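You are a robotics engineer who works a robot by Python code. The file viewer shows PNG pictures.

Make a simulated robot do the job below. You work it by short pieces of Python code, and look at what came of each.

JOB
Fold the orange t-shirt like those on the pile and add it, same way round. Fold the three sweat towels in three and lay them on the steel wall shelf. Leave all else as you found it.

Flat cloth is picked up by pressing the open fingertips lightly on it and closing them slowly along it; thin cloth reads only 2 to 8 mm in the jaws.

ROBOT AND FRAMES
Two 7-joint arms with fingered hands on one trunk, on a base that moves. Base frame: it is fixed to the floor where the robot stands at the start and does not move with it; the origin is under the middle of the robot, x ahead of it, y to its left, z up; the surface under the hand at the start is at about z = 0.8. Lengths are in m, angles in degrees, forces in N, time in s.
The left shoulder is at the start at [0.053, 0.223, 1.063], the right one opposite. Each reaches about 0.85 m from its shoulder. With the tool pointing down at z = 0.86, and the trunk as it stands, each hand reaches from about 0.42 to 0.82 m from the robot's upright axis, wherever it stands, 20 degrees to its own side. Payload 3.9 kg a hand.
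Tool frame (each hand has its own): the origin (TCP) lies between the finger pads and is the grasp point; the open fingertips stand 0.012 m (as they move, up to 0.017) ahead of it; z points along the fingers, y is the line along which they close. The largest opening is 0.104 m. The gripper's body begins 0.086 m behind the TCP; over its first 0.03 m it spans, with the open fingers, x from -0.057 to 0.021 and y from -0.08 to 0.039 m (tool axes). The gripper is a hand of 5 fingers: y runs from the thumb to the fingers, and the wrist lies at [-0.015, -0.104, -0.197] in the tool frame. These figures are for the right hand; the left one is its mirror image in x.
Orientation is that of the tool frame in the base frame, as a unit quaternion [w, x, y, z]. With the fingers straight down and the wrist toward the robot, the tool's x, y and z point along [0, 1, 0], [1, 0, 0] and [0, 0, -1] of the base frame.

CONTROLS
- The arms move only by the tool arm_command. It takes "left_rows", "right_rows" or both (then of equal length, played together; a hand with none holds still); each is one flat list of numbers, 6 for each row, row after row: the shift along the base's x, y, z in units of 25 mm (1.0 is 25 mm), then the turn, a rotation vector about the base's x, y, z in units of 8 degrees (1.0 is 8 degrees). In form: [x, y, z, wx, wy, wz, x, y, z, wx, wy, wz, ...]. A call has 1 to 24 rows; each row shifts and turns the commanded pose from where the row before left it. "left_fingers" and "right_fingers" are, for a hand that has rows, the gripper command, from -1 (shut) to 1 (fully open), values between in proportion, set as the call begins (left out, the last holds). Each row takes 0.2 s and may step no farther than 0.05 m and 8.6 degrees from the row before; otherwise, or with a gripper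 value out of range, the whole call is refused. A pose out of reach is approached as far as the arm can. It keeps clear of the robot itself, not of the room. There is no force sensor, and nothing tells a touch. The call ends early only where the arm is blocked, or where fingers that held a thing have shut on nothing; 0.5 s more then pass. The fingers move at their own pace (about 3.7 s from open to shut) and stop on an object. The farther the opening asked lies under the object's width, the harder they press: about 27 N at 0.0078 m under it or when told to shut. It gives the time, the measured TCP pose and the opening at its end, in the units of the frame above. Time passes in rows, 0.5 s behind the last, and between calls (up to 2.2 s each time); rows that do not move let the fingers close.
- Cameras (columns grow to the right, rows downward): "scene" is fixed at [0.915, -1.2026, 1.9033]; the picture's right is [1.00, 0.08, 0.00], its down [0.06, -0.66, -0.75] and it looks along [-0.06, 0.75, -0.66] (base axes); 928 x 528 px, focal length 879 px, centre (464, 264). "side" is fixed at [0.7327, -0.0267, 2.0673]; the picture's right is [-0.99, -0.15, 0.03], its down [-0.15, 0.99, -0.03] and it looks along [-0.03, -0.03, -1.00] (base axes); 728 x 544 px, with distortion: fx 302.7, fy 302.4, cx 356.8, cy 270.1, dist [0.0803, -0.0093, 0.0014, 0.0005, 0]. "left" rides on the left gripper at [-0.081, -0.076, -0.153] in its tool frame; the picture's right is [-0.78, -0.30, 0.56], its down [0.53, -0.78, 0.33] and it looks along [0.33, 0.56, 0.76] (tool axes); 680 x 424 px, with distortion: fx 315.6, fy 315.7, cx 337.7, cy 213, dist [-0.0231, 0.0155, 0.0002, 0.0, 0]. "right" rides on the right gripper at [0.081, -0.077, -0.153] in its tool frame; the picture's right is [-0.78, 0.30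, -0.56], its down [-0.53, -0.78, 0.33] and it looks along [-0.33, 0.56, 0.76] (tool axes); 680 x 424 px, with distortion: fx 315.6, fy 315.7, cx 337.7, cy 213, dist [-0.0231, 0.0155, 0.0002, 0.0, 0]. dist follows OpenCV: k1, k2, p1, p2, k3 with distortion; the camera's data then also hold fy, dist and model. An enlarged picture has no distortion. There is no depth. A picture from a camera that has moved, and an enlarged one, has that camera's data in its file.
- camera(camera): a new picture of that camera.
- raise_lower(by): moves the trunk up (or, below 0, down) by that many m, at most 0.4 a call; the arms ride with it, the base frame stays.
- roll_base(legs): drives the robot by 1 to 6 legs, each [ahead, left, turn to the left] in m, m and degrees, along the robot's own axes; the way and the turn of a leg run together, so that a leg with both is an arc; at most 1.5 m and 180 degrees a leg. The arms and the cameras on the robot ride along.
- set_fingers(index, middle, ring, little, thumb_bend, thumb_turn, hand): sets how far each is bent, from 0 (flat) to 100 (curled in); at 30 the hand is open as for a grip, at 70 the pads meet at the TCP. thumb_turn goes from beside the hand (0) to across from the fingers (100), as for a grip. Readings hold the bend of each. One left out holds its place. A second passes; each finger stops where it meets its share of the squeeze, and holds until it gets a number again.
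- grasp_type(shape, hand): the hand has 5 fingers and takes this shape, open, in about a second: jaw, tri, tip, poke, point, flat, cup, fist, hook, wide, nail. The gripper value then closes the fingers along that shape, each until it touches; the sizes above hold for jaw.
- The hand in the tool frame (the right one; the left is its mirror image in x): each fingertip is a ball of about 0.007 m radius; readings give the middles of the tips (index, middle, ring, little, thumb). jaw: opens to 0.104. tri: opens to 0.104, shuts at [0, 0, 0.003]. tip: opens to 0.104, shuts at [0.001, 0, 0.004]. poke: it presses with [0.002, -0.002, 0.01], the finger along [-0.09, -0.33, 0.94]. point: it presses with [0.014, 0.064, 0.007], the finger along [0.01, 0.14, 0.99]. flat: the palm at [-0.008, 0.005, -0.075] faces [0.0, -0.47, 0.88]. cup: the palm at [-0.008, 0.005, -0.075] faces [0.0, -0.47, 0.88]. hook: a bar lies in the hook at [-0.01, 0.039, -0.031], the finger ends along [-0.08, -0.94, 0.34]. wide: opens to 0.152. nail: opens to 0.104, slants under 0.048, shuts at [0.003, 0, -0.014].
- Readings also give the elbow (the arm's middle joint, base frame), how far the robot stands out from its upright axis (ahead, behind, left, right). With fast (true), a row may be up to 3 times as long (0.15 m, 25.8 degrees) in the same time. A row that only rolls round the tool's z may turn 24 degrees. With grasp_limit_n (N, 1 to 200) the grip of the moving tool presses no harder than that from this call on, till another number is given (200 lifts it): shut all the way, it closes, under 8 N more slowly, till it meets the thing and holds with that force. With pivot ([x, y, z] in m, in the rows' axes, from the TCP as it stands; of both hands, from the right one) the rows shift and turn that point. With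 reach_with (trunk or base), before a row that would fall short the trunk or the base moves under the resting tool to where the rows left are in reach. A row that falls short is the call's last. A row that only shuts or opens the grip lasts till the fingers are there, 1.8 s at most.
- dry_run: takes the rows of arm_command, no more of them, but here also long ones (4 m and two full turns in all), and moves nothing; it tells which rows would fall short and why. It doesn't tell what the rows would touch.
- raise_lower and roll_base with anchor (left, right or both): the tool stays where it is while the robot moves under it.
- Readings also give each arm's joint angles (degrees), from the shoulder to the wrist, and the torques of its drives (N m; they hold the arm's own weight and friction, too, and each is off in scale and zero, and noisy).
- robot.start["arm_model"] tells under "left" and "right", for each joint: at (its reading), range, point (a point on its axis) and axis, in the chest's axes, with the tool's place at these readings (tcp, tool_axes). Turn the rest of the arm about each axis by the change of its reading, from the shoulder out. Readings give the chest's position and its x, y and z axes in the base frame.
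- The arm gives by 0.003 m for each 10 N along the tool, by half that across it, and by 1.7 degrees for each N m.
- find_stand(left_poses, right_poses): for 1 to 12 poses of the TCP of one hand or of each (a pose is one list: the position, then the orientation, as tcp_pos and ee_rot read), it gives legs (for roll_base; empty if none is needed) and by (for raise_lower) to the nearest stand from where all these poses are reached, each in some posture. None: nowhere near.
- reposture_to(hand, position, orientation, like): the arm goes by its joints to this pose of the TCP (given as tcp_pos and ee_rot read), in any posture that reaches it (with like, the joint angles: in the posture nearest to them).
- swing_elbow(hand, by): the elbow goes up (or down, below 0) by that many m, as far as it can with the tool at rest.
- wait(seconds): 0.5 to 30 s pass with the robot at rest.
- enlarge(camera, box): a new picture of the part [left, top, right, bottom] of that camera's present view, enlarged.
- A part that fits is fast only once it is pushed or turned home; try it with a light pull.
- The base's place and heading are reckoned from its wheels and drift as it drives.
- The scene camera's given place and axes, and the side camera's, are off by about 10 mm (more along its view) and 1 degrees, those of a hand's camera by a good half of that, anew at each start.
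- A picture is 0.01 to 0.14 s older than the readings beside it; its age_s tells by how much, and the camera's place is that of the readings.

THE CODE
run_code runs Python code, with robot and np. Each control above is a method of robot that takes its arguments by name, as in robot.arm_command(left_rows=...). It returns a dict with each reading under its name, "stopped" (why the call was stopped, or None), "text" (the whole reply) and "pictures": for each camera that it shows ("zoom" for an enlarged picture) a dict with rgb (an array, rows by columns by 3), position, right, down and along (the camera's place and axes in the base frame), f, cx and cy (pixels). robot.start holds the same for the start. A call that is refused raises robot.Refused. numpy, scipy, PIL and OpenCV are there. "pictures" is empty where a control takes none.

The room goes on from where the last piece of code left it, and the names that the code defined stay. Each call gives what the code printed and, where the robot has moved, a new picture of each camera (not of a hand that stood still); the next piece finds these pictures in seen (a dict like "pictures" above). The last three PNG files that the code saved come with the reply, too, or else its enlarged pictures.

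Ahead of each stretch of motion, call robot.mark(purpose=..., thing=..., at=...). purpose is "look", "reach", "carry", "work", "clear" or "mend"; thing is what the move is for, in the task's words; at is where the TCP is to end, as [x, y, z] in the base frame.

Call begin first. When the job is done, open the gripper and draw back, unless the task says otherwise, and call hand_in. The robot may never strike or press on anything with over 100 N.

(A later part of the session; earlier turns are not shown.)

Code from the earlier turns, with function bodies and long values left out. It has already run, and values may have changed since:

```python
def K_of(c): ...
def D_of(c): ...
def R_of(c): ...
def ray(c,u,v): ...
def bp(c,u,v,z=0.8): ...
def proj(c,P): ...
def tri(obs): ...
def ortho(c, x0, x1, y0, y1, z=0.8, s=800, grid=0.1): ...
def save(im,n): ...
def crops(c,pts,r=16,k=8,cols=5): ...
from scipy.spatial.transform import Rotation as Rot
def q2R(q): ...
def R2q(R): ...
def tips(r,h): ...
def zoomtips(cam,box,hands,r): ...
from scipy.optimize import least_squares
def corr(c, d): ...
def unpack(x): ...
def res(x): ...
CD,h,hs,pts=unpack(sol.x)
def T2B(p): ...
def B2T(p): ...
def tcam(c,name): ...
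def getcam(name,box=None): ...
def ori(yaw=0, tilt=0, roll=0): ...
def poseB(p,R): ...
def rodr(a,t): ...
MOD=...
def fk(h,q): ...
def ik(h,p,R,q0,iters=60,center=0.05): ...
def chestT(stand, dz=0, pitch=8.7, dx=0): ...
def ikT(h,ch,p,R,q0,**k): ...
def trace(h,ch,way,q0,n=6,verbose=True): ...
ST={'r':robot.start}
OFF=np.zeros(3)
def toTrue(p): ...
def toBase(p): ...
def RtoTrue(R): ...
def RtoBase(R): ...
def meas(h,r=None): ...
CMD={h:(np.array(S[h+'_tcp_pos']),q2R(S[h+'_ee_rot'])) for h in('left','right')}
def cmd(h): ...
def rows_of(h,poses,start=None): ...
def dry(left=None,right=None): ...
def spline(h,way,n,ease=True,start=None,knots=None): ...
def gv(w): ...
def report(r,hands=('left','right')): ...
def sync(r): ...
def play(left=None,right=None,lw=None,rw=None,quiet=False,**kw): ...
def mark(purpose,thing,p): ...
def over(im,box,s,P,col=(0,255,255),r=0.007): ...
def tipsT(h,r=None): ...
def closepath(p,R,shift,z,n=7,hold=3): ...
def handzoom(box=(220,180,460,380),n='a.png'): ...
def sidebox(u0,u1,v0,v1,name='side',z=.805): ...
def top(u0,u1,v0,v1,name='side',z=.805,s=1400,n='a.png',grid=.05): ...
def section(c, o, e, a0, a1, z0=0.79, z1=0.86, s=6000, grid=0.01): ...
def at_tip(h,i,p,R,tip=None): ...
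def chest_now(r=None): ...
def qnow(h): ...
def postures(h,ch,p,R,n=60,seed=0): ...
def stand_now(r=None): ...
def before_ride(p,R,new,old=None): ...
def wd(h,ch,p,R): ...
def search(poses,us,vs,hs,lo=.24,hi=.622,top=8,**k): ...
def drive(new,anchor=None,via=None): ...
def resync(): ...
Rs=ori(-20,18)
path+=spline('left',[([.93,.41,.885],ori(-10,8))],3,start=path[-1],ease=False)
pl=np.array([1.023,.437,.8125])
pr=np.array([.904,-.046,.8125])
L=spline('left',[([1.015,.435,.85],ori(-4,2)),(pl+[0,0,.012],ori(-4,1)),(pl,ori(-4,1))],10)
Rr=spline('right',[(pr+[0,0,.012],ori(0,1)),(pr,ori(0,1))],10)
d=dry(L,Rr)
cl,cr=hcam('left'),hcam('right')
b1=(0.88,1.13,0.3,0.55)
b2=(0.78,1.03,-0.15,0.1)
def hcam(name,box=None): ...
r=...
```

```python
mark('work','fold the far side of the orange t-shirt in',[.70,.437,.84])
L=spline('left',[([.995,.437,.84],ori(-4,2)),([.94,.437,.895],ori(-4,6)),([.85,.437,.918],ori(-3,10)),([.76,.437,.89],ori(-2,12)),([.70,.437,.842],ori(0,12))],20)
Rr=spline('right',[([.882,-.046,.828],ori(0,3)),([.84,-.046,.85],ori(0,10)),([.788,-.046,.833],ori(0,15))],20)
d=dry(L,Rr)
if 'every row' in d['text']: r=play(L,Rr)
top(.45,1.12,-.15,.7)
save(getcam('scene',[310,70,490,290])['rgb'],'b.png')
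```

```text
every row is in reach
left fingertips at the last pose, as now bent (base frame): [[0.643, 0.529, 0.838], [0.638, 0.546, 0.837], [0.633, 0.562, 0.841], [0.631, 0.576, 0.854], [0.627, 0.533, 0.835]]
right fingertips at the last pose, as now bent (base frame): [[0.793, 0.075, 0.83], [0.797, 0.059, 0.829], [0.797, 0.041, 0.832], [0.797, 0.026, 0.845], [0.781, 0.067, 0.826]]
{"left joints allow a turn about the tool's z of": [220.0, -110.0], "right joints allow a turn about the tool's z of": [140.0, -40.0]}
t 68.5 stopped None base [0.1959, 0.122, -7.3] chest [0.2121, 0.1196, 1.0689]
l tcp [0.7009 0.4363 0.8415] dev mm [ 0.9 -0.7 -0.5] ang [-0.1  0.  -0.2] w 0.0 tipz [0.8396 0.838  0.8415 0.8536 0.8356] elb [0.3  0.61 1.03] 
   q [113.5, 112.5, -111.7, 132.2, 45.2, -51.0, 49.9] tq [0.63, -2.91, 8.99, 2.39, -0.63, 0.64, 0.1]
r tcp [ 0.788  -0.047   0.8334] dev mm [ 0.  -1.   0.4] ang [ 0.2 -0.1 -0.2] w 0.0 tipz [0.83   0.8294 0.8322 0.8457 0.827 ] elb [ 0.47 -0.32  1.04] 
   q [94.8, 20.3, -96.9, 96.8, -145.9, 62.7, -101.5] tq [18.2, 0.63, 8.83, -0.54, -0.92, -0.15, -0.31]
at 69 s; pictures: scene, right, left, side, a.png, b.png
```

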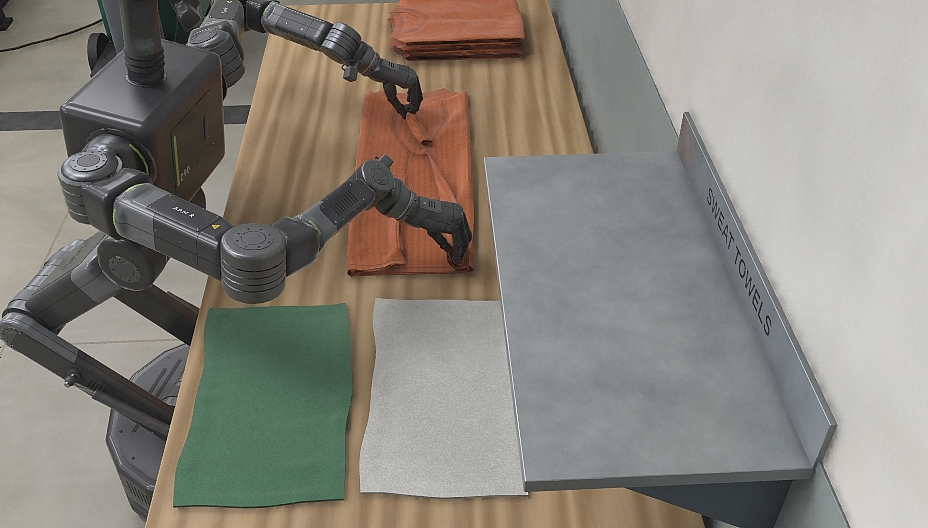

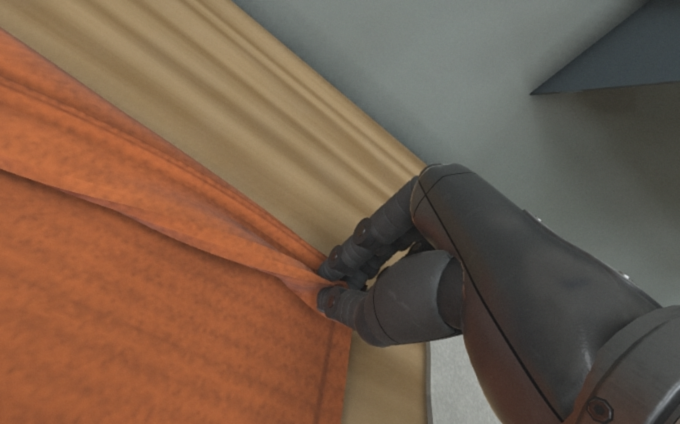

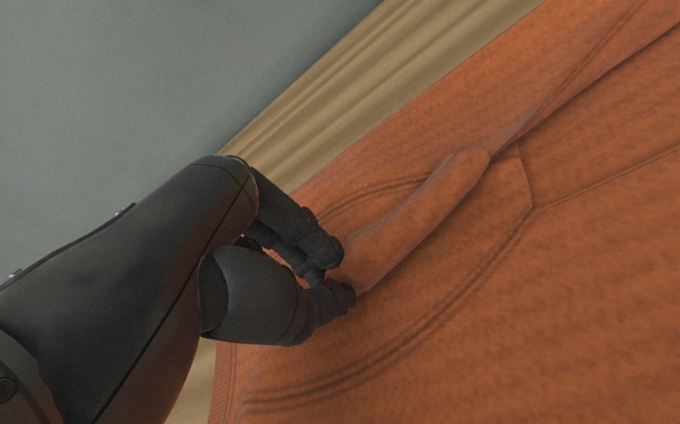

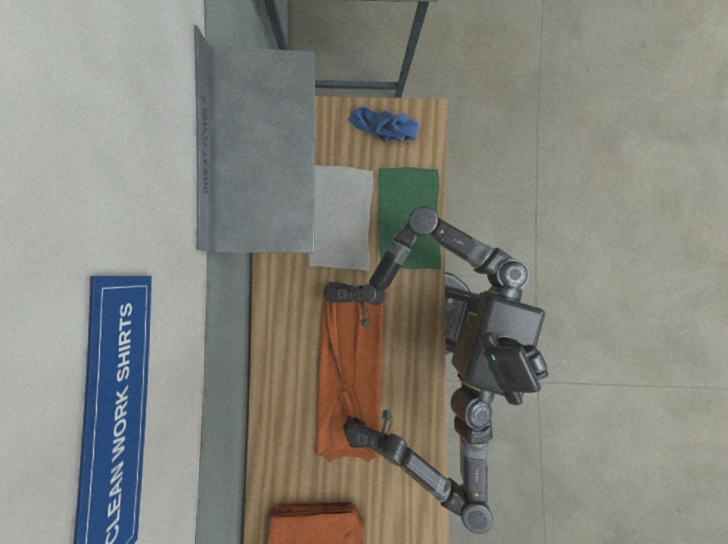

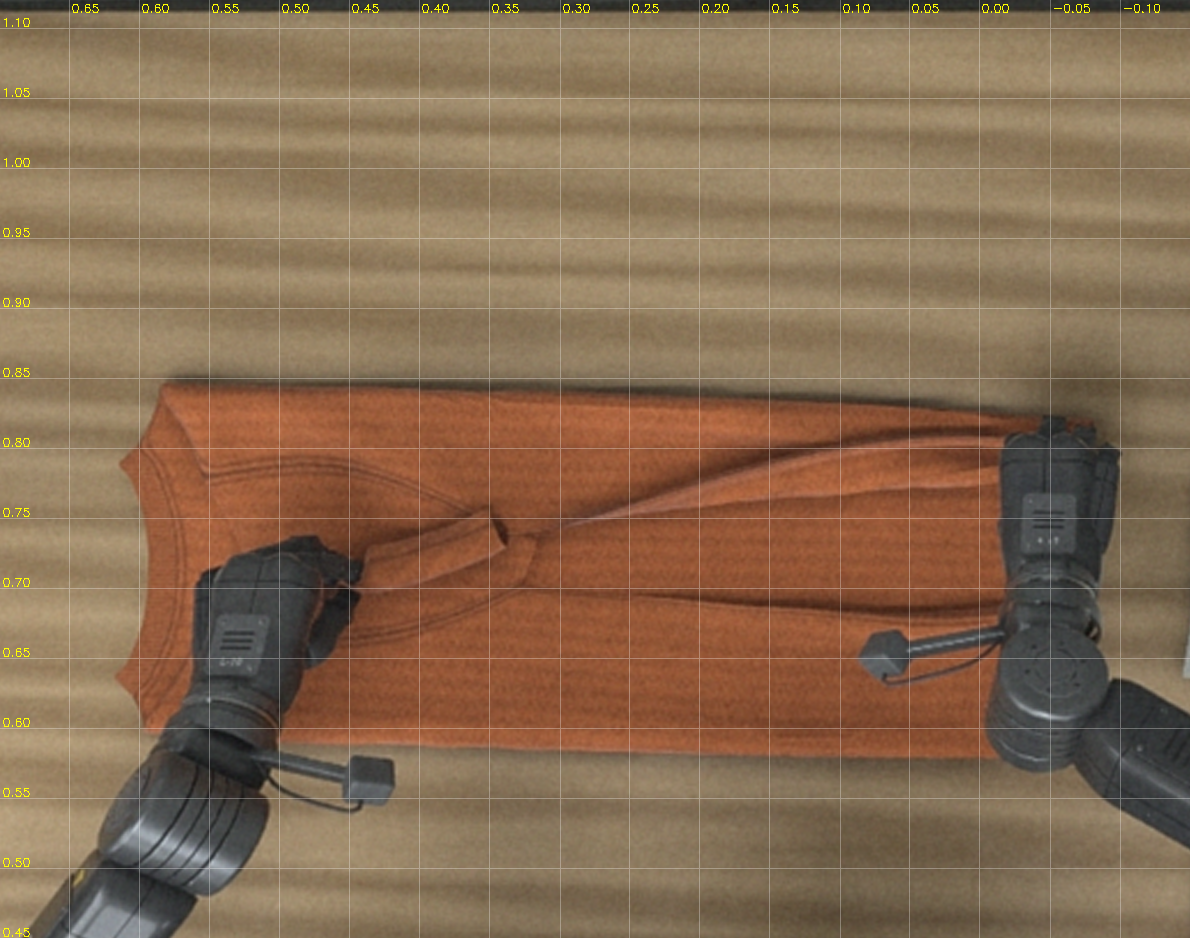

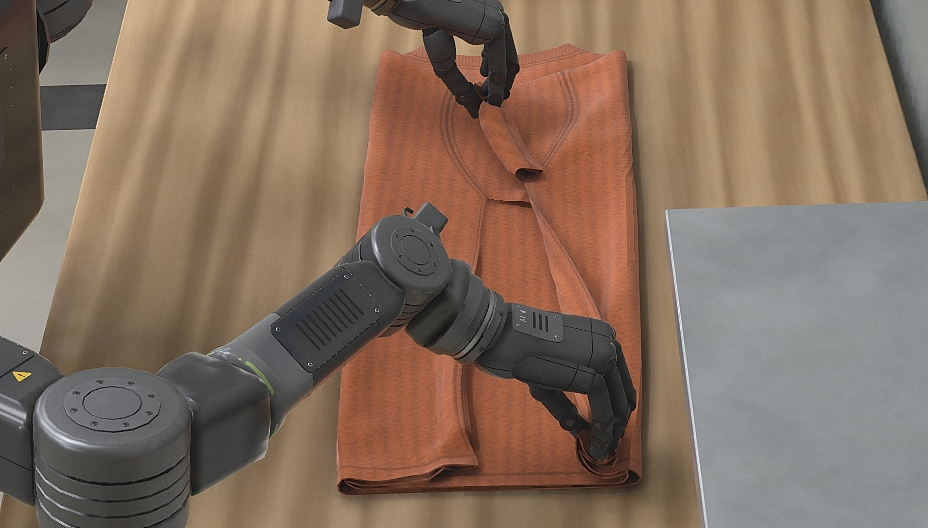

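```python
tipR=[-0.011,0.032,0.004];tipL=[0.011,0.032,0.004]
def fp(h,p,R): return at_tip(h,1,p,R,tip=tipL if h=='left' else tipR)
Rr=spline('right',[fp('right',[.813,-.055,.828],ori(0,-2)),fp('right',[.813,-.053,.8235],ori(0,-12))],10,knots=[0,.65,1],ease=False)
Rr+=spline('right',[fp('right',[.785,-.052,.818],ori(0,-16)),fp('right',[.72,-.052,.8165],ori(0,-20)),fp('right',[.703,-.052,.835],ori(0,-20)),fp('right',[.70,-.052,.88],ori(0,-15))],14,start=Rr[-1],knots=[0,.22,.68,.84,1])
L=spline('left',[fp('left',[.742,.442,.836],ori(3,-2)),fp('left',[.746,.432,.8215],ori(6,-12))],10,knots=[0,.65,1],ease=False)
L+=spline('left',[fp('left',[.715,.424,.820],ori(8,-16)),fp('left',[.635,.405,.8195],ori(8,-22)),fp('left',[.615,.40,.838],ori(8,-22)),fp('left',[.62,.40,.885],ori(5,-18))],14,start=L[-1],knots=[0,.22,.68,.84,1])
mark('work','smooth the far flap of the orange t-shirt',L[-1][0])
d=dry(L,Rr)
if 'every row' in d['text']: r=play(L,Rr,.05,.05,grasp_limit_n=10)
top(.45,1.12,-.15,.7)
save(getcam('scene',[310,70,490,290])['rgb'],'b.png')
```

```text
every row is in reach
left fingertips at the last pose, as now bent (base frame): [[0.542, 0.464, 0.893], [0.535, 0.479, 0.893], [0.531, 0.496, 0.898], [0.533, 0.511, 0.909], [0.527, 0.466, 0.897]]
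right fingertips at the last pose, as now bent (base frame): [[0.675, 0.063, 0.888], [0.677, 0.046, 0.887], [0.679, 0.029, 0.891], [0.686, 0.015, 0.903], [0.663, 0.055, 0.892]]
{"left joints allow a turn about the tool's z of": [200.0, -40.0], "right joints allow a turn about the tool's z of": [120.0, -40.0]}
t 74.0 stopped None base [0.1959, 0.122, -7.3] chest [0.2119, 0.1195, 1.0696]
l tcp [0.5931 0.3854 0.898 ] dev mm [ 1.3 -1.1 -0.7] ang [ 0.  -0.1 -0.2] w 0.0497 tipz [0.8847 0.8838 0.8876 0.8987 0.9052] elb [0.36 0.61 1.04] 
   q [120.3, 103.1, -95.2, 138.2, 82.7, -93.3, 54.3] tq [2.21, -3.05, 8.3, -0.12, -0.3, 0.2, 0.11]
r tcp [ 0.6702 -0.042   0.8924] dev mm [ 0.1 -1.   0.3] ang [-0.1  0.  -0.2] w 0.0489 tipz [0.8799 0.8799 0.8841 0.8954 0.8981] elb [ 0.47 -0.32  1.1 ] 
   q [105.1, 21.4, -89.5, 101.0, -103.5, 82.1, -114.5] tq [17.28, 0.99, 8.43, -1.87, -0.44, -0.16, -0.35]
at 74 s; pictures: scene, right, left, side, a.png, b.png
```

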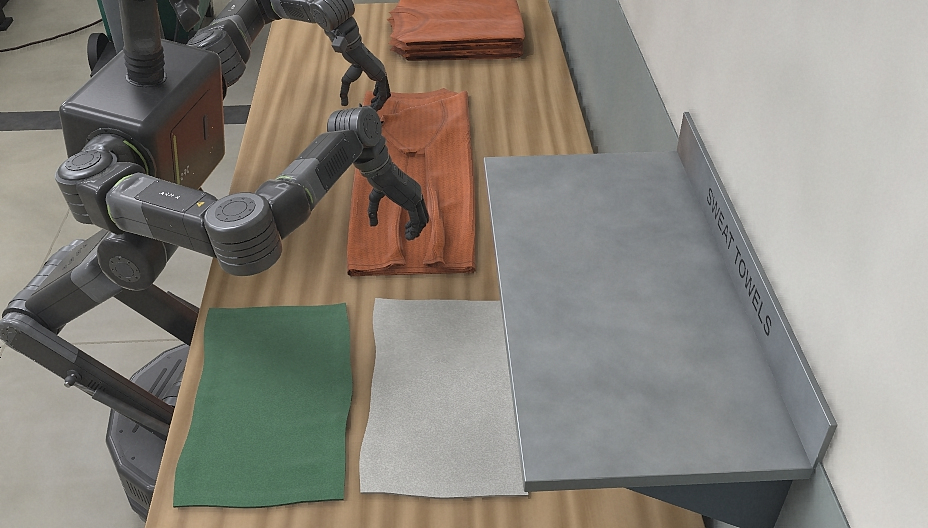

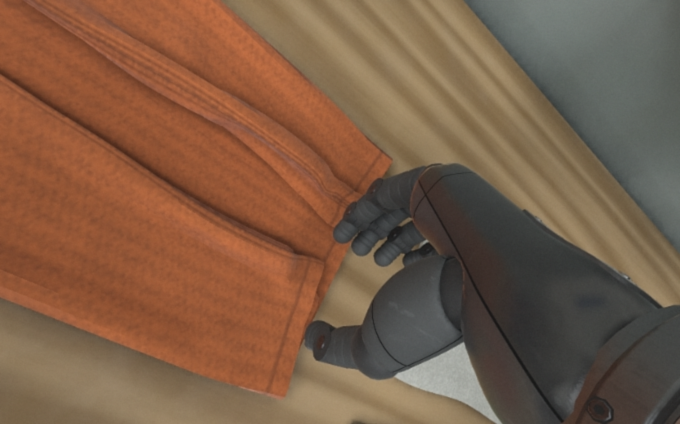

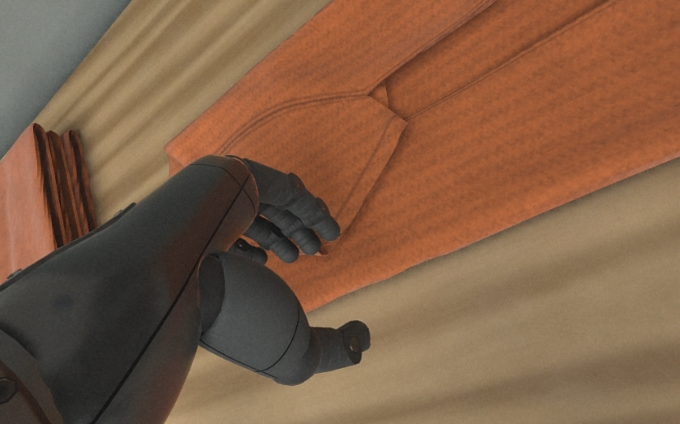

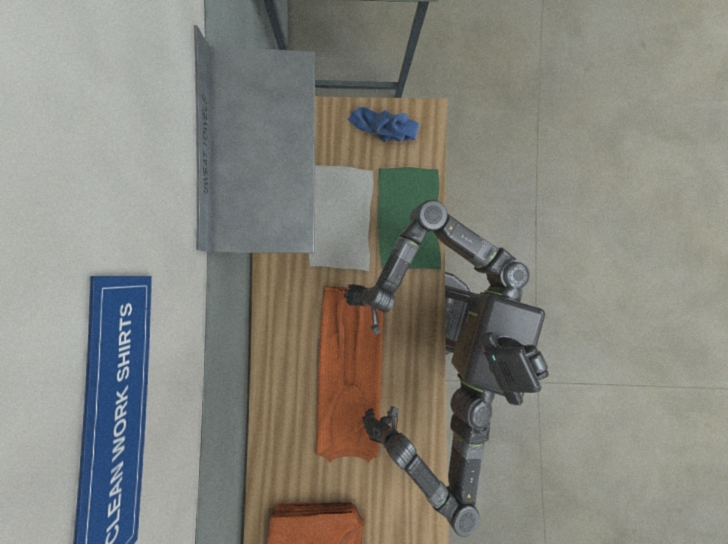

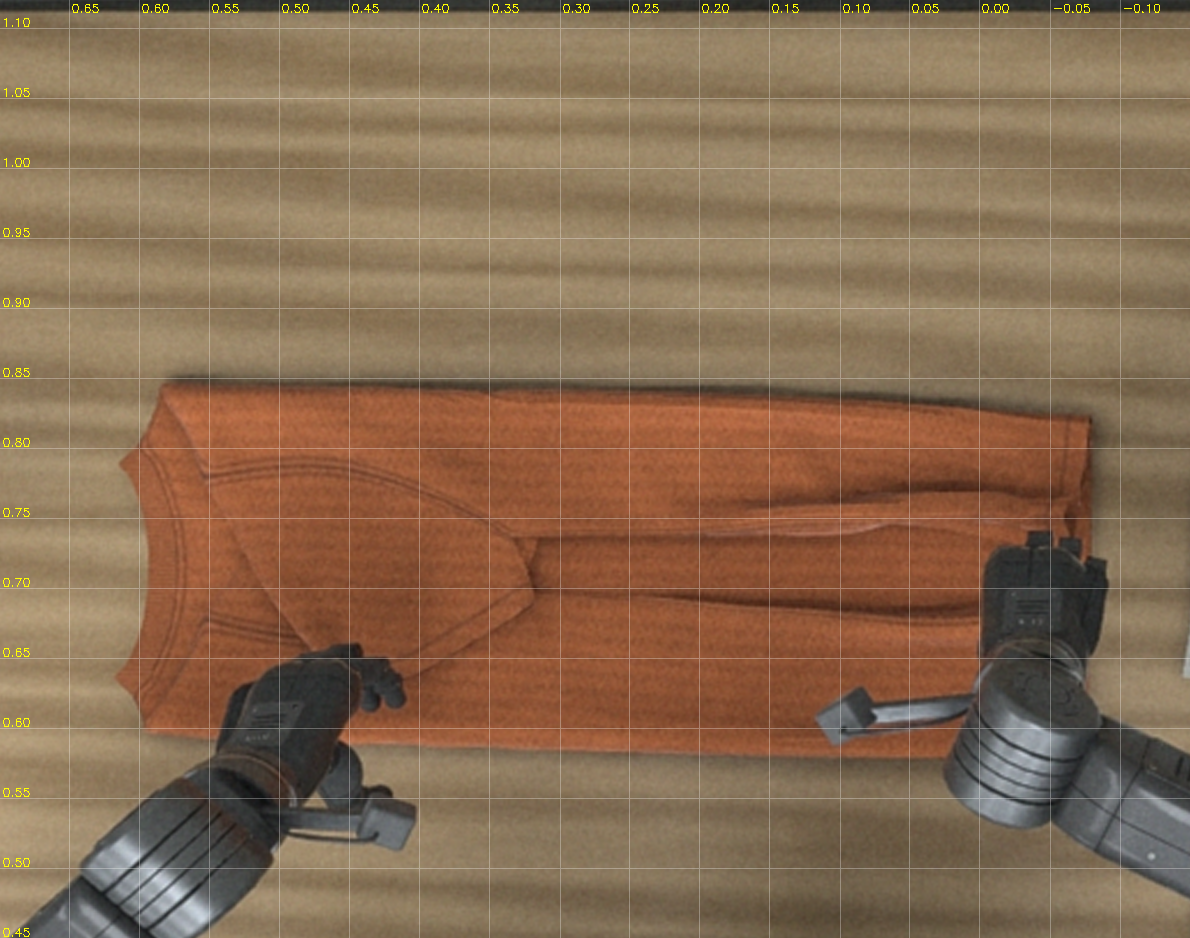

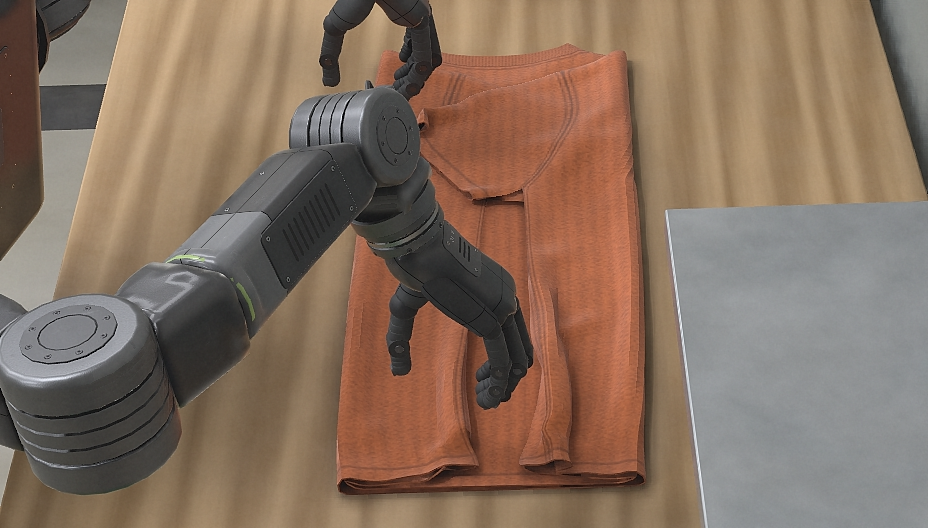

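```python
c=getcam('scene',[335,215,490,300])
save(section(c,[0,-.077],[1,0],.56,.85,s=4500),'a.png')
cl=hcam('left',[0,100,200,330]);save(cl['rgb'],'b.png')
save(ortho(cl,.6,1.1,.7,1.2,z=.857,s=1400,grid=.05),'c.png')
```

```text
at 74 s; pictures: a.png, b.png, c.png
```

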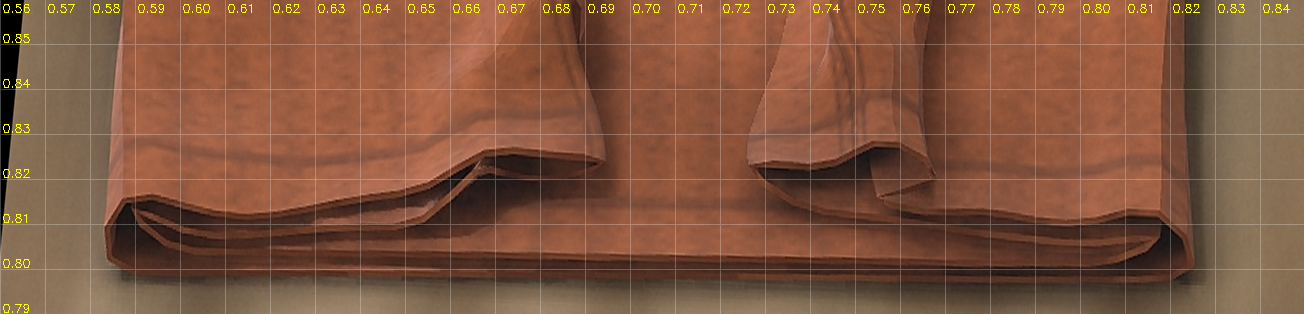

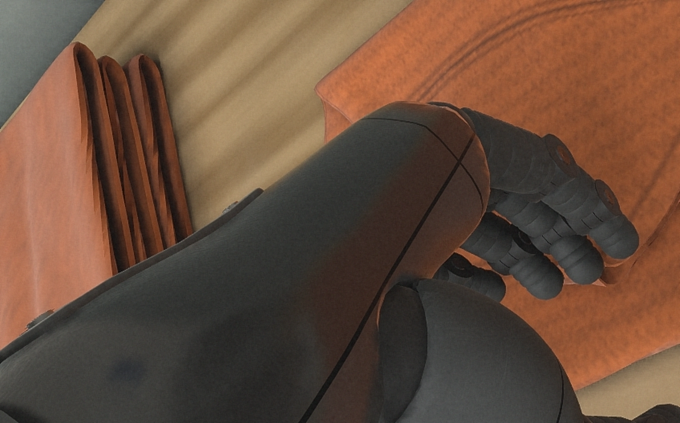

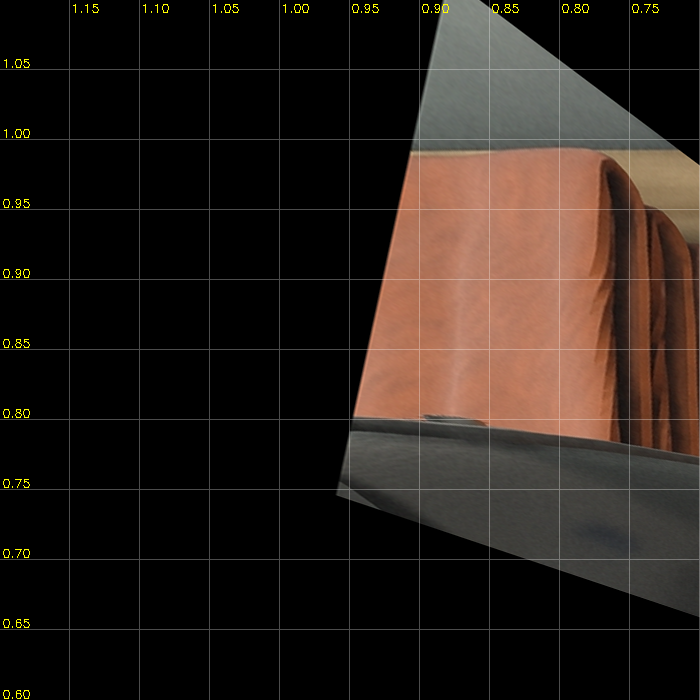

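```python
def ikelb(h,ch,p,R,q0,ez=1.03,iters=25):
    # IK with the elbow held near a height
    c,Rc=ch;m=MOD[h];pp=Rc.T@(np.array(p)-c);RR=Rc.T@R.as_matrix();q0=np.array(q0)
    def f(q):
        a,B,Ps,_=fk(h,q);return np.r_[a-pp,.3*Rot.from_matrix(RR@B.T).as_rotvec(),.02*((Rc@Ps[3]+c)[2]-ez),.0005*(q-q0)]
    s=least_squares(f,np.clip(q0,m['rng'][:,0]+.02,m['rng'][:,1]-.02),bounds=(m['rng'][:,0]+.015,m['rng'][:,1]-.015),max_nfev=60)
    return s.x,np.linalg.norm(s.fun[:6]),fk(h,s.x)[2]@Rc.T+c
QL=np.radians([100,60,-90,80,80,-50,20]);QR=np.radians([100,30,-90,80,70,-55,50])
def show(h,st,way,q0=None,**k):
    q=(QL if h=='left' else QR) if q0 is None else q0;ch=chestT(st,**k)
    for p,R in way:
        q,e,Ps=ikelb(h,ch,p,R,q);print(h[0],np.round(p,2),'e %.3f'%e,np.degrees(q).round(0),'elb',Ps[3].round(2),'wr',Ps[5].round(2))
    return q
print('mirror, heading 0')
st=(.17,.30,0)
show('left',st,[([.615,-.03,.815],ori(-90)),([.615,.25,1.02],ori(-90)),([.63,.53,.84],ori(-90))])
show('right',st,[([.79,-.03,.815],ori(90)),([.80,.25,1.02],ori(90)),([.81,.53,.84],ori(90))])
for hd,u,v in[(45,.15,-.35),(35,.17,-.3),(55,.15,-.4)]:
    print('same way',hd)
    show('left',(u,v,hd),[([.615,-.03,.815],ori(90)),([.615,.06,1.0],ori(90))]);show('right',(u,v,hd),[([.79,-.03,.815],ori(90)),([.79,.06,1.0],ori(90))])
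    show('left',(u,v+.5,hd),[([.63,.53,.84],ori(90,-15)),([.63,.62,.84],ori(90,15)),([.63,.50,1.17],ori(90,20))]);show('right',(u,v+.5,hd),[([.81,.53,.84],ori(90,-15)),([.81,.62,.84],ori(90,15)),([.81,.50,1.17],ori(90,20))])
```

```text
mirror, heading 0
l [ 0.62 -0.03  0.82] e 0.021 [ 91. -22. -90.  51.  95. -50. -21.] elb [0.52 0.38 1.02] wr [0.62 0.1  1.01]
l [0.62 0.25 1.02] e 0.000 [ 91.  13. -50.  92.  92. -92. -12.] elb [0.55 0.58 1.03] wr [0.63 0.35 1.22]
l [0.63 0.53 0.84] e 0.000 [ 84.  61. -76. 100. 114. -71. -57.] elb [0.39 0.8  1.03] wr [0.65 0.63 1.04]
r [ 0.79 -0.03  0.82] e 0.000 [ 90.  33. -74.  28. 114. -92. -96.] elb [ 0.51 -0.08  1.02] wr [ 0.8  -0.13  1.01]
r [0.8  0.25 1.02] e 0.000 [  98.   -1.  -20.   33.   61. -107.  -61.] elb [0.55 0.09 1.08] wr [0.81 0.15 1.22]
r [0.81 0.53 0.84] e 0.053 [ 96. -22. -90.  16. 119. -60. -60.] elb [0.52 0.22 1.05] wr [0.77 0.39 1.03]
same way 45
l [ 0.62 -0.03  0.82] e 0.000 [  93.  -16.  -92.   57.   52. -103.  115.] elb [ 0.32 -0.01  1.03] wr [ 0.6  -0.13  1.01]
l [0.62 0.06 1.  ] e 0.000 [ 102.  -14.  -63.   46.   34. -114.   87.] elb [ 0.32 -0.    1.09] wr [ 0.6  -0.04  1.2 ]
r [ 0.79 -0.03  0.82] e 0.000 [ 91.  36. -85.  58. 102. -54. -30.] elb [ 0.66 -0.4   1.03] wr [ 0.8  -0.13  1.01]
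r [0.79 0.06 1.  ] e 0.007 [109.   5. -63.   7.  88. -76. -44.] elb [ 0.58 -0.25  1.13] wr [ 0.8  -0.05  1.2 ]
l [0.63 0.53 0.84] e 0.000 [ 93. -12. -77.  43.  54. -98.  96.] elb [0.31 0.51 1.03] wr [0.61 0.48 1.06]
l [0.63 0.62 0.84] e 0.000 [ 93. -13. -92.  43.  36. -95. 100.] elb [0.32 0.5  1.03] wr [0.61 0.47 1.  ]
l [0.63 0.5  1.17] e 0.026 [ 131.  -22.  -90.   38.   59. -112.   88.] elb [0.31 0.42 1.22] wr [0.58 0.34 1.31]
r [0.81 0.53 0.84] e 0.021 [ 98.   5. -90.   7. 105. -71. -46.] elb [0.58 0.26 1.06] wr [0.81 0.46 1.06]
r [0.81 0.62 0.84] e 0.017 [ 92.   6. -67.   7. 111. -51. -61.] elb [0.59 0.25 1.03] wr [0.81 0.46 1.  ]
r [0.81 0.5  1.17] e 0.000 [111.  15. -15.  26.  57. -87. -40.] elb [0.62 0.19 1.15] wr [0.82 0.33 1.32]
same way 35
l [ 0.62 -0.03  0.82] e 0.000 [  93.   -4.  -92.   77.   58. -113.  131.] elb [0.37 0.07 1.03] wr [ 0.6  -0.13  1.01]
l [0.62 0.06 1.  ] e 0.000 [ 116.    5.  -90.   72.   72. -114.  114.] elb [0.34 0.1  1.16] wr [ 0.6  -0.04  1.2 ]
r [ 0.79 -0.03  0.82] e 0.000 [ 92.  30. -86.  61. 102. -54. -30.] elb [ 0.66 -0.4   1.03] wr [ 0.8  -0.13  1.01]
r [0.79 0.06 1.  ] e 0.000 [107.  -2. -44.  12.  71. -79. -43.] elb [ 0.59 -0.25  1.12] wr [ 0.8  -0.04  1.2 ]
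l [0.63 0.53 0.84] e 0.000 [  93.    6.  -82.   72.   62. -106.  116.] elb [0.34 0.61 1.03] wr [0.61 0.48 1.06]
l [0.63 0.62 0.84] e 0.000 [  93.    5.  -93.   71.   40. -111.  115.] elb [0.35 0.61 1.03] wr [0.61 0.47 1.  ]
l [0.63 0.5  1.17] e 0.000 [ 142.  -18. -111.   47.   86. -114.   98.] elb [0.34 0.45 1.27] wr [0.62 0.33 1.32]
r [0.81 0.53 0.84] e 0.014 [ 98.  -3. -92.   7. 107. -72. -47.] elb [0.59 0.27 1.06] wr [0.81 0.47 1.06]
r [0.81 0.62 0.84] e 0.010 [ 92.  -3. -70.   7. 113. -52. -62.] elb [0.59 0.26 1.03] wr [0.82 0.46 1.  ]
r [0.81 0.5  1.17] e 0.000 [109.   7. -12.  31.  57. -89. -39.] elb [0.62 0.2  1.14] wr [0.82 0.33 1.32]
same way 55
l [ 0.62 -0.03  0.82] e 0.018 [ 92. -22. -90.  48.  48. -95. 104.] elb [ 0.28 -0.07  1.03] wr [ 0.58 -0.13  1.01]
l [0.62 0.06 1.  ] e 0.021 [114. -22. -90.  30.  65. -94.  83.] elb [ 0.28 -0.08  1.14] wr [ 0.57 -0.05  1.19]
r [ 0.79 -0.03  0.82] e 0.000 [ 90.  45. -84.  60. 100. -53. -26.] elb [ 0.68 -0.41  1.03] wr [ 0.8  -0.13  1.01]
r [0.79 0.06 1.  ] e 0.005 [109.  13. -61.   8.  84. -76. -42.] elb [ 0.59 -0.26  1.13] wr [ 0.8  -0.05  1.2 ]
l [0.63 0.53 0.84] e 0.026 [ 98. -22. -90.  29.  67. -85.  87.] elb [0.28 0.43 1.06] wr [0.58 0.48 1.06]
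l [0.63 0.62 0.84] e 0.027 [ 92. -22. -90.  30.  32. -82.  92.] elb [0.28 0.43 1.03] wr [0.58 0.47 1.  ]
l [0.63 0.5  1.17] e 0.059 [ 131.  -22.  -90.   43.   61. -102.   87.] elb [0.26 0.39 1.22] wr [0.54 0.34 1.3 ]
r [0.81 0.53 0.84] e 0.019 [ 98.  13. -88.   7. 103. -71. -43.] elb [0.59 0.25 1.06] wr [0.81 0.46 1.06]
r [0.81 0.62 0.84] e 0.015 [ 92.  14. -65.   7. 109. -50. -59.] elb [0.6  0.25 1.03] wr [0.81 0.46 1.  ]
r [0.81 0.5  1.17] e 0.000 [109.  23. -14.  32.  53. -88. -36.] elb [0.63 0.19 1.14] wr [0.82 0.33 1.32]
at 74 s; pictures: none, as the robot has not moved
```

```python
def tiltv(t): return Rot.from_euler('x',t,degrees=True)   # >0: fingers point toward +v
Lo=lambda t=0: tiltv(t)*ori(65,0,-12)
Ro=lambda t=0: tiltv(t)*ori(90)
def score(st,poses,**k):
    ch=chestT(st,**k);worst=1e9
    for h,p,R in poses:
        d=wd(h,ch,p,R)
        if d>.626 or d<.25: return -abs(d-.44)
        q,e,Ps=ikelb(h,ch,p,R,QL if h=='left' else QR,ez=1.03+max(0,p[2]-.85)*.5);m=MOD[h]
        if e>.002: return -e
        mg=np.degrees(np.minimum(q-m['rng'][:,0],m['rng'][:,1]-q));mg[3]=min(mg[3]*2,(np.degrees(q[3])-20)*.7)
        worst=min(worst,mg.min())
    return worst
def best(poses,us,vs,hs,top=6,**k):
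    o=sorted([(score((u,v,h),poses,**k),u,v,h) for u in us for v in vs for h in hs],reverse=True)
    for x in o[:top]: print(np.round(x,3))
hem=[('left',[.615,-.029,.813],Lo()),('right',[.79,-.029,.813],Ro()),('left',[.618,.07,.96],Lo()),('right',[.793,.07,.96],Ro())]
best(hem,[.14,.18],np.arange(-.4,0,.04),[10,20,30,40]);print()
sh=[('left',[.628,.45,.96],Lo()),('right',[.803,.45,.96],Ro()),('left',[.63,.50,.845],Lo(-15)),('right',[.81,.50,.845],Ro(-15)),('left',[.63,.61,.84],Lo(15)),('right',[.81,.61,.84],Ro(15)),('left',[.63,.55,.815],Lo()),('right',[.81,.55,.815],Ro())]
best(sh,[.14,.18],np.arange(.1,.6,.04),[10,20,30,40])
```

```text
[15.523  0.18  -0.28  40.   ]
[15.435  0.14  -0.24  40.   ]
[11.969  0.18  -0.24  40.   ]
[10.467  0.14  -0.2   40.   ]
[ 8.674  0.18  -0.2   40.   ]
[ 7.774  0.14  -0.2   30.   ]

[ 8.493  0.14   0.26  40.   ]
[ 6.677  0.18   0.22  40.   ]
[ 4.953  0.14   0.3   40.   ]
[ 4.593  0.18   0.18  40.   ]
[ 4.157  0.18   0.26  40.   ]
[ 2.061  0.18   0.3   40.   ]
at 74 s; pictures: none, as the robot has not moved
```

```python
def drive(new,anchor=None,via=None):
    legs=[];old=stand_now()
    for nw in (via or [])+[new]:
        a=np.radians(nw[2]-old[2]);k=(a/2)/np.sin(a/2) if abs(a)>1e-6 else 1
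        d=Rot.from_euler('z',-old[2]-np.degrees(a)/2,degrees=True).apply([nw[0]-old[0],nw[1]-old[1],0])*k
        legs.append([float(d[0]),float(d[1]),float(np.degrees(a))]);old=np.array(nw)
    kw={'anchor':anchor} if anchor else {}
    r=robot.roll_base(legs=legs,**kw);sync(r);print('legs',np.round(legs,3),'stand',stand_now().round(3));report(r)
    if r['stopped']: print(r['text'])
    return r
def repost(h,p,R,q):
    try:
        r=robot.reposture_to(hand=h,position=[float(x) for x in toBase(p)],orientation=R2q(RtoBase(R)),like=[float(x) for x in np.degrees(q)])
        sync(r);report(r,[h]);return True
    except robot.Refused as ex: print('refused',ex);return False
S3=np.array([.15,-.25,40.])
pb,Rb=before_ride([.67,-.02,.94],ori(75,10),S3);print(pb)
q,e,Ps=ikelb('right',chest_now(),pb,Rb,QR,ez=1.05);print(np.degrees(q).round(0),e,Ps[3],Ps[5])
# where the joint-space line would take the tool
c,Rc=chest_now()
for s in np.linspace(0,1,6):
    a,B,Ps,_=fk('right',qnow('right')*(1-s)+q*s);print((Rc@a+c).round(2))
mark('reach','hem of the orange t-shirt',[.79,-.03,.82])
ok=repost('right',pb,Rb,q)
```

```text
[ 0.6893064  -0.20770321  0.94      ]
[ 94.  54. -74. 111.  74. -58.  24.] 9.968496589677297e-07 [ 0.32623203 -0.44305519  1.05173132] [ 0.56495805 -0.26761628  1.1160632 ]
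[ 0.67 -0.04  0.89]
[0.62 0.07 0.97]
[0.68 0.07 1.12]
[ 0.77 -0.05  1.16]
[ 0.79 -0.17  1.05]
[ 0.69 -0.21  0.94]
t 79.2 stopped None base [0.1959, 0.122, -7.3] chest [0.2117, 0.1184, 1.0688]
r tcp [ 0.689  -0.208   0.9399] dev mm [0. 0. 0.] ang [0. 0. 0.] w 0.0489 tipz [0.9415 0.941  0.9453 0.9578 0.9316] elb [ 0.33 -0.44  1.04] 
   q [91.8, 54.5, -71.4, 110.8, 73.4, -59.5, 23.5] tq [14.57, 1.81, 8.26, -0.67, -0.38, 0.95, -0.33]
at 79 s; pictures: scene, right, side
```

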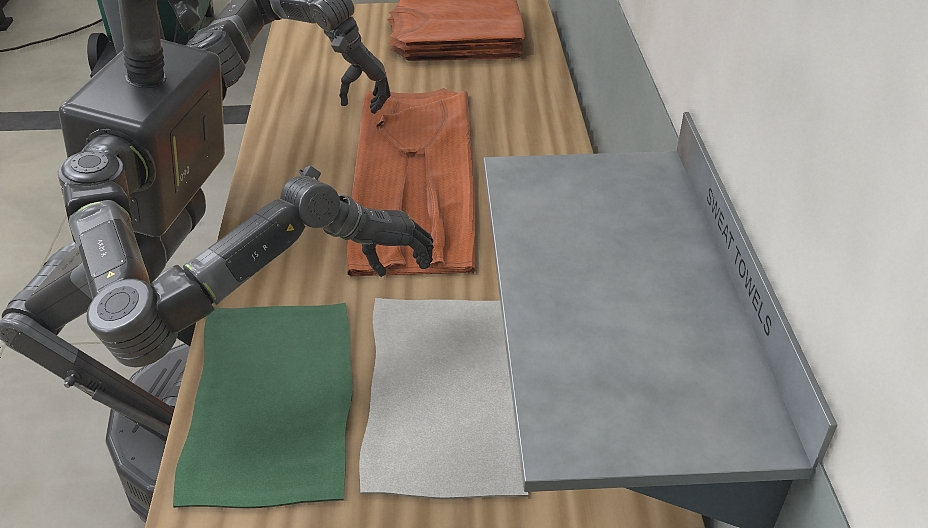

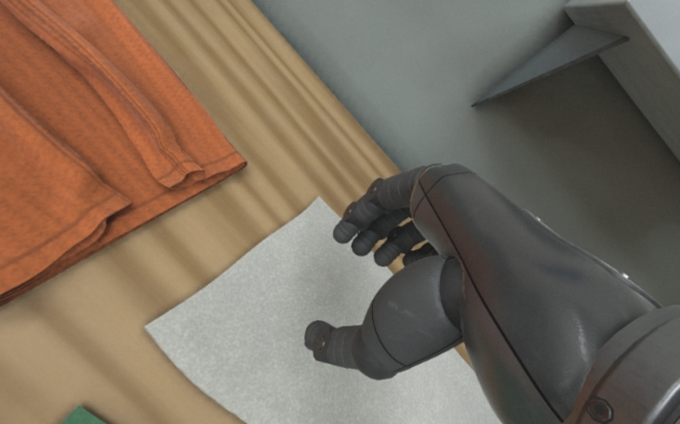

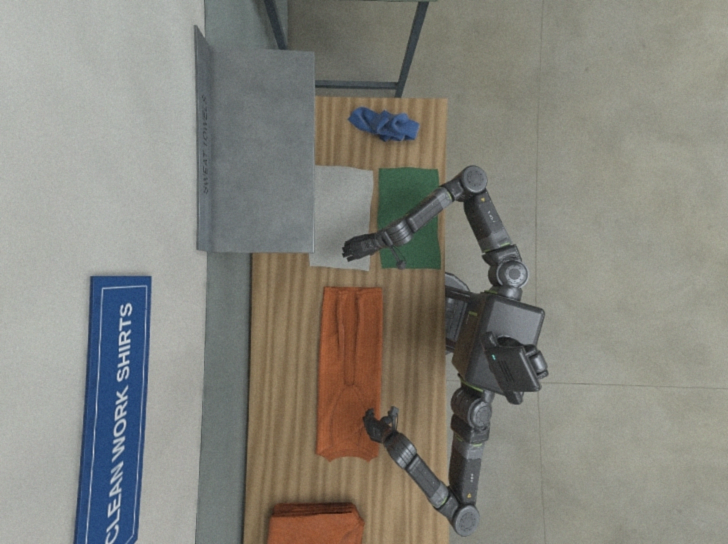

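```python
r=drive(S3)
```

```text
legs [[-0.131 -0.334 55.52 ]] stand [ 0.152 -0.265 38.68 ]
t 82.3 stopped None base [0.1944, -0.2377, 46.9] chest [0.202, -0.2254, 1.0688]
l tcp [0.133  0.2232 0.8978] dev mm [0. 0. 0.] ang [0. 0. 0.] w 0.0497 tipz [0.8845 0.8836 0.8874 0.8985 0.905 ] elb [-0.19  0.16  1.04] 
   q [120.3, 103.3, -95.1, 138.1, 82.9, -93.4, 54.1] tq [2.13, -3.93, 7.94, -0.74, -0.28, 0.24, 0.03]
r tcp [ 0.6718 -0.0422  0.9402] dev mm [0. 0. 0.] ang [0. 0. 0.] w 0.0489 tipz [0.9418 0.9414 0.9456 0.9581 0.9319] elb [ 0.65 -0.48  1.04] 
   q [91.8, 54.5, -71.4, 110.9, 73.4, -59.6, 23.5] tq [14.97, 2.06, 8.3, -0.53, -0.32, 0.91, -0.23]
at 82 s; pictures: scene, right, left, side
```

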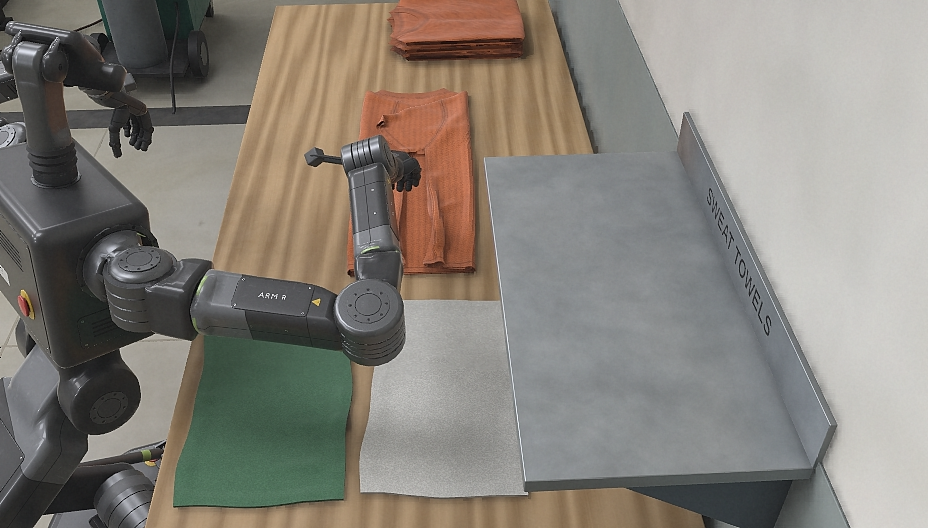

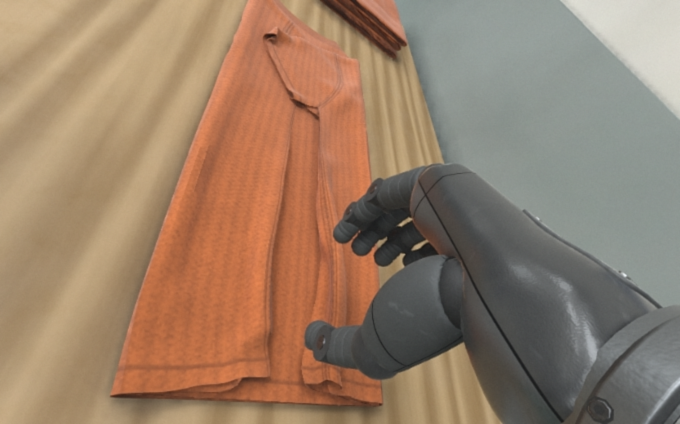

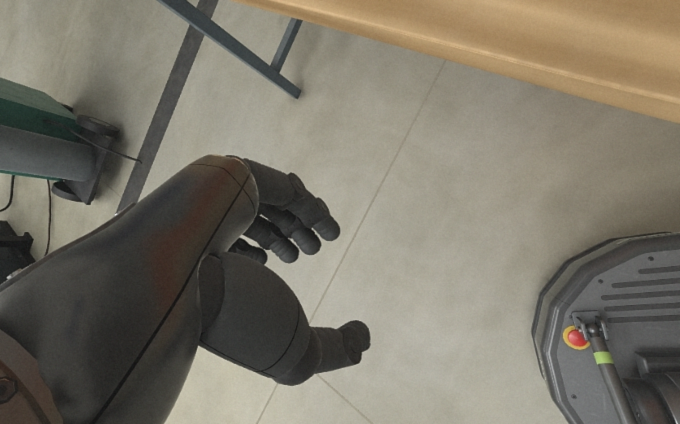

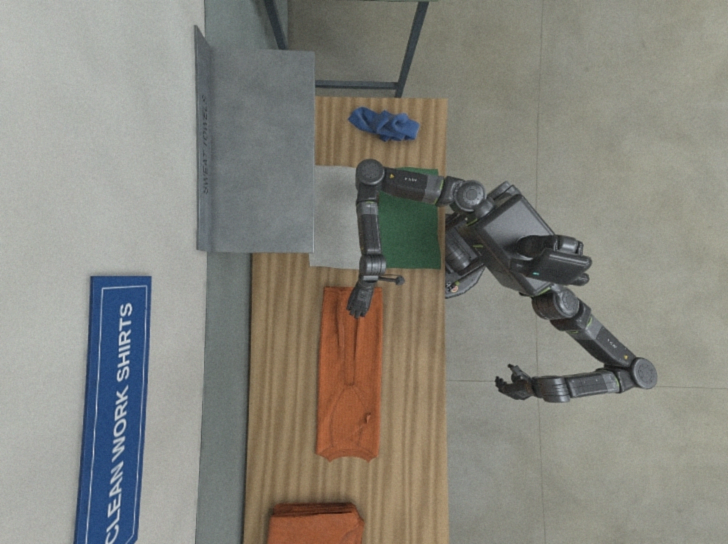

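```python
cl,cr=hcam('left'),hcam('right')
for uv in[(298,95),(275,68),(165,3)]: print('foot',bp(cl,*uv,z=.02).round(3))
for uv in[(533,310),(570,250),(640,233),(545,380)]: print('base rim',(bp(cl,*uv,z=.12)-[*stand_now()[:2],0]).round(3))
box=(.5,.92,-.14,.68)
a=ortho(cr,*box,z=.807,s=1400,grid=.05);b=ortho(getcam('side',sidebox(*box)),*box,z=.807,s=1400,grid=.05)
save(np.vstack([a,b]),'a.png')
print(bp(cr,111,394,.803),bp(cr,382,405,.803))
```

```text
foot [0.378 1.053 0.02 ]
foot [0.448 1.229 0.02 ]
foot [0.576 2.178 0.02 ]
base rim [-0.067  0.267  0.12 ]
base rim [0.106 0.266 0.12 ]
base rim [0.206 0.17  0.12 ]
base rim [-0.203  0.17   0.12 ]
[ 0.5876103  -0.09075398  0.803     ] [ 0.83003296 -0.09520228  0.803     ]
at 82 s; pictures: a.png
```

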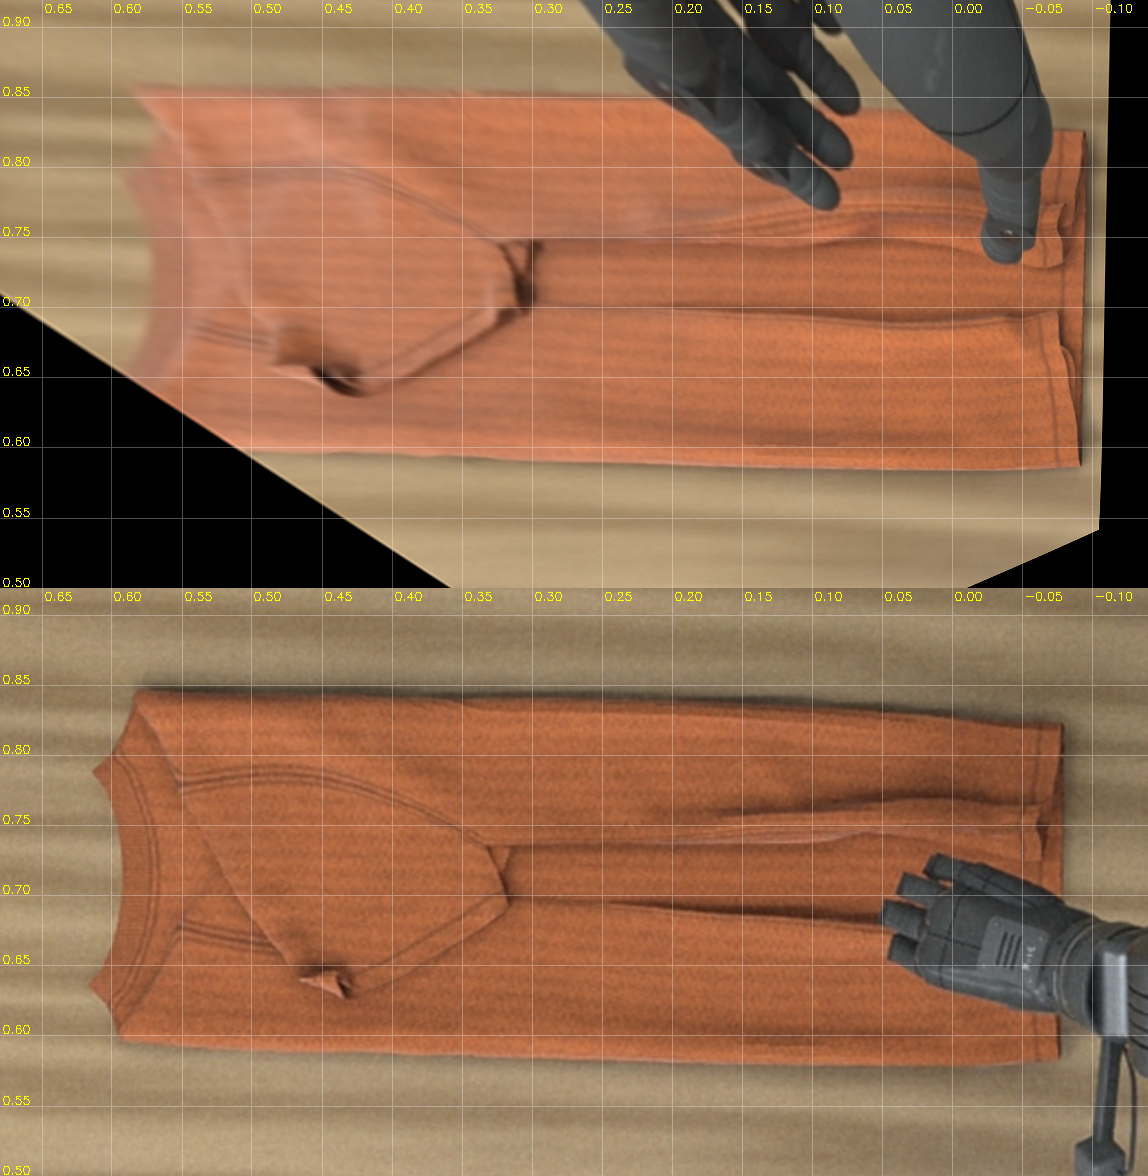

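```python
def adjust(pairs,rot=True):
    # pairs: (as now reckoned, true)
    A=np.array([p[0][:2] for p in pairs],float);B=np.array([p[1][:2] for p in pairs],float);a,b=A.mean(0),B.mean(0);t=0
    if rot and len(A)>1:
        X,Y=A-a,B-b;t=np.arctan2((X[:,0]*Y[:,1]-X[:,1]*Y[:,0]).sum(),(X*Y).sum())*rot
    Rm=np.array([[np.cos(t),-np.sin(t)],[np.sin(t),np.cos(t)]])
    OFF[:2]=Rm@(OFF[:2]-a)+b;OFF[2]+=np.degrees(t);print('OFF',OFF.round(4))
adjust([((.5876,-.0908),(.584,-.077)),((.830,-.0952),(.823,-.079)),((.742,.315),(.735,.333))],rot=.7)
def sim(h,path,ch=None,q=None):
    ch=ch or chest_now();q=qnow(h) if q is None else q;out=[]
    for p,R in path:
        q,e,Ps=ikT(h,ch,p,R,q,iters=30,center=0.02);out.append((q,e,Ps))
    k=np.argmin([o[2][3][2] for o in out])
    print(h,'end q',np.degrees(q).round(0),'max err %.3f'%max(o[1] for o in out),'end elb',Ps[3].round(2),'lowest elb',out[k][2][3].round(2));return q
pl=np.array([.617,-.028,.8125]);pr=np.array([.788,-.028,.8125])
L=spline('left',[([.40,.13,.92],ori(60,-5,-6)),([.59,-.01,.88],Lo()),(pl+[0,0,.035],Lo())],22)
Rr=spline('right',[([.775,-.028,.89],Ro()),(pr+[0,0,.035],Ro())],12)
sim('left',L);sim('right',Rr)
d=dry(L,Rr+[Rr[-1]]*10)
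if 'every row' in d['text']: r=play(L,Rr,.06,.06)
```

```text
OFF [-0.0117  0.0111  0.2303]
left end q [ 104.   -4. -100.   89.   58.  -89.  126.] max err 0.000 end elb [0.33 0.13 1.09] lowest elb [-0.19  0.18  1.05]
right end q [ 86.  43. -71.  70.  95. -63. -29.] max err 0.000 end elb [ 0.65 -0.39  1.01] lowest elb [ 0.65 -0.39  1.01]
every row is in reach
left fingertips at the last pose, as now bent (base frame): [[0.644, 0.076, 0.845], [0.628, 0.081, 0.842], [0.613, 0.087, 0.842], [0.597, 0.094, 0.852], [0.619, 0.016, 0.845]]
right fingertips at the last pose, as now bent (base frame): [[0.787, 0.103, 0.843], [0.804, 0.105, 0.843], [0.821, 0.108, 0.847], [0.834, 0.111, 0.859], [0.802, 0.039, 0.844]]
{"left joints allow a turn about the tool's z of": [90.0, -70.0], "right joints allow a turn about the tool's z of": [170.0, -50.0]}
t 87.8 stopped None base [0.1945, -0.2378, 46.9] chest [0.2056, -0.2266, 1.0691]
l tcp [ 0.6176 -0.0288  0.8476] dev mm [ 0.6 -0.8  0.1] ang [ 0.   0.3 -0.1] w 0.0595 tipz [0.8449 0.8417 0.8421 0.8508 0.8433] elb [0.33 0.13 1.07] 
   q [101.0, -3.7, -96.8, 89.1, 55.0, -92.6, 123.8] tq [13.85, 0.75, 9.45, 0.1, -0.77, -0.13, 0.05]
r tcp [ 0.7878 -0.0283  0.8472] dev mm [-0.2 -0.3 -0.3] ang [ 0.4  0.1 -0.1] w 0.0593 tipz [0.8432 0.8441 0.8473 0.8592 0.8441] elb [ 0.65 -0.4   1.01] 
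   q [85.8, 43.1, -70.4, 70.9, 94.4, -63.4, -28.4] tq [18.07, 3.23, 8.24, 0.85, 0.23, 0.77, -0.25]
at 88 s; pictures: scene, right, left, side
```

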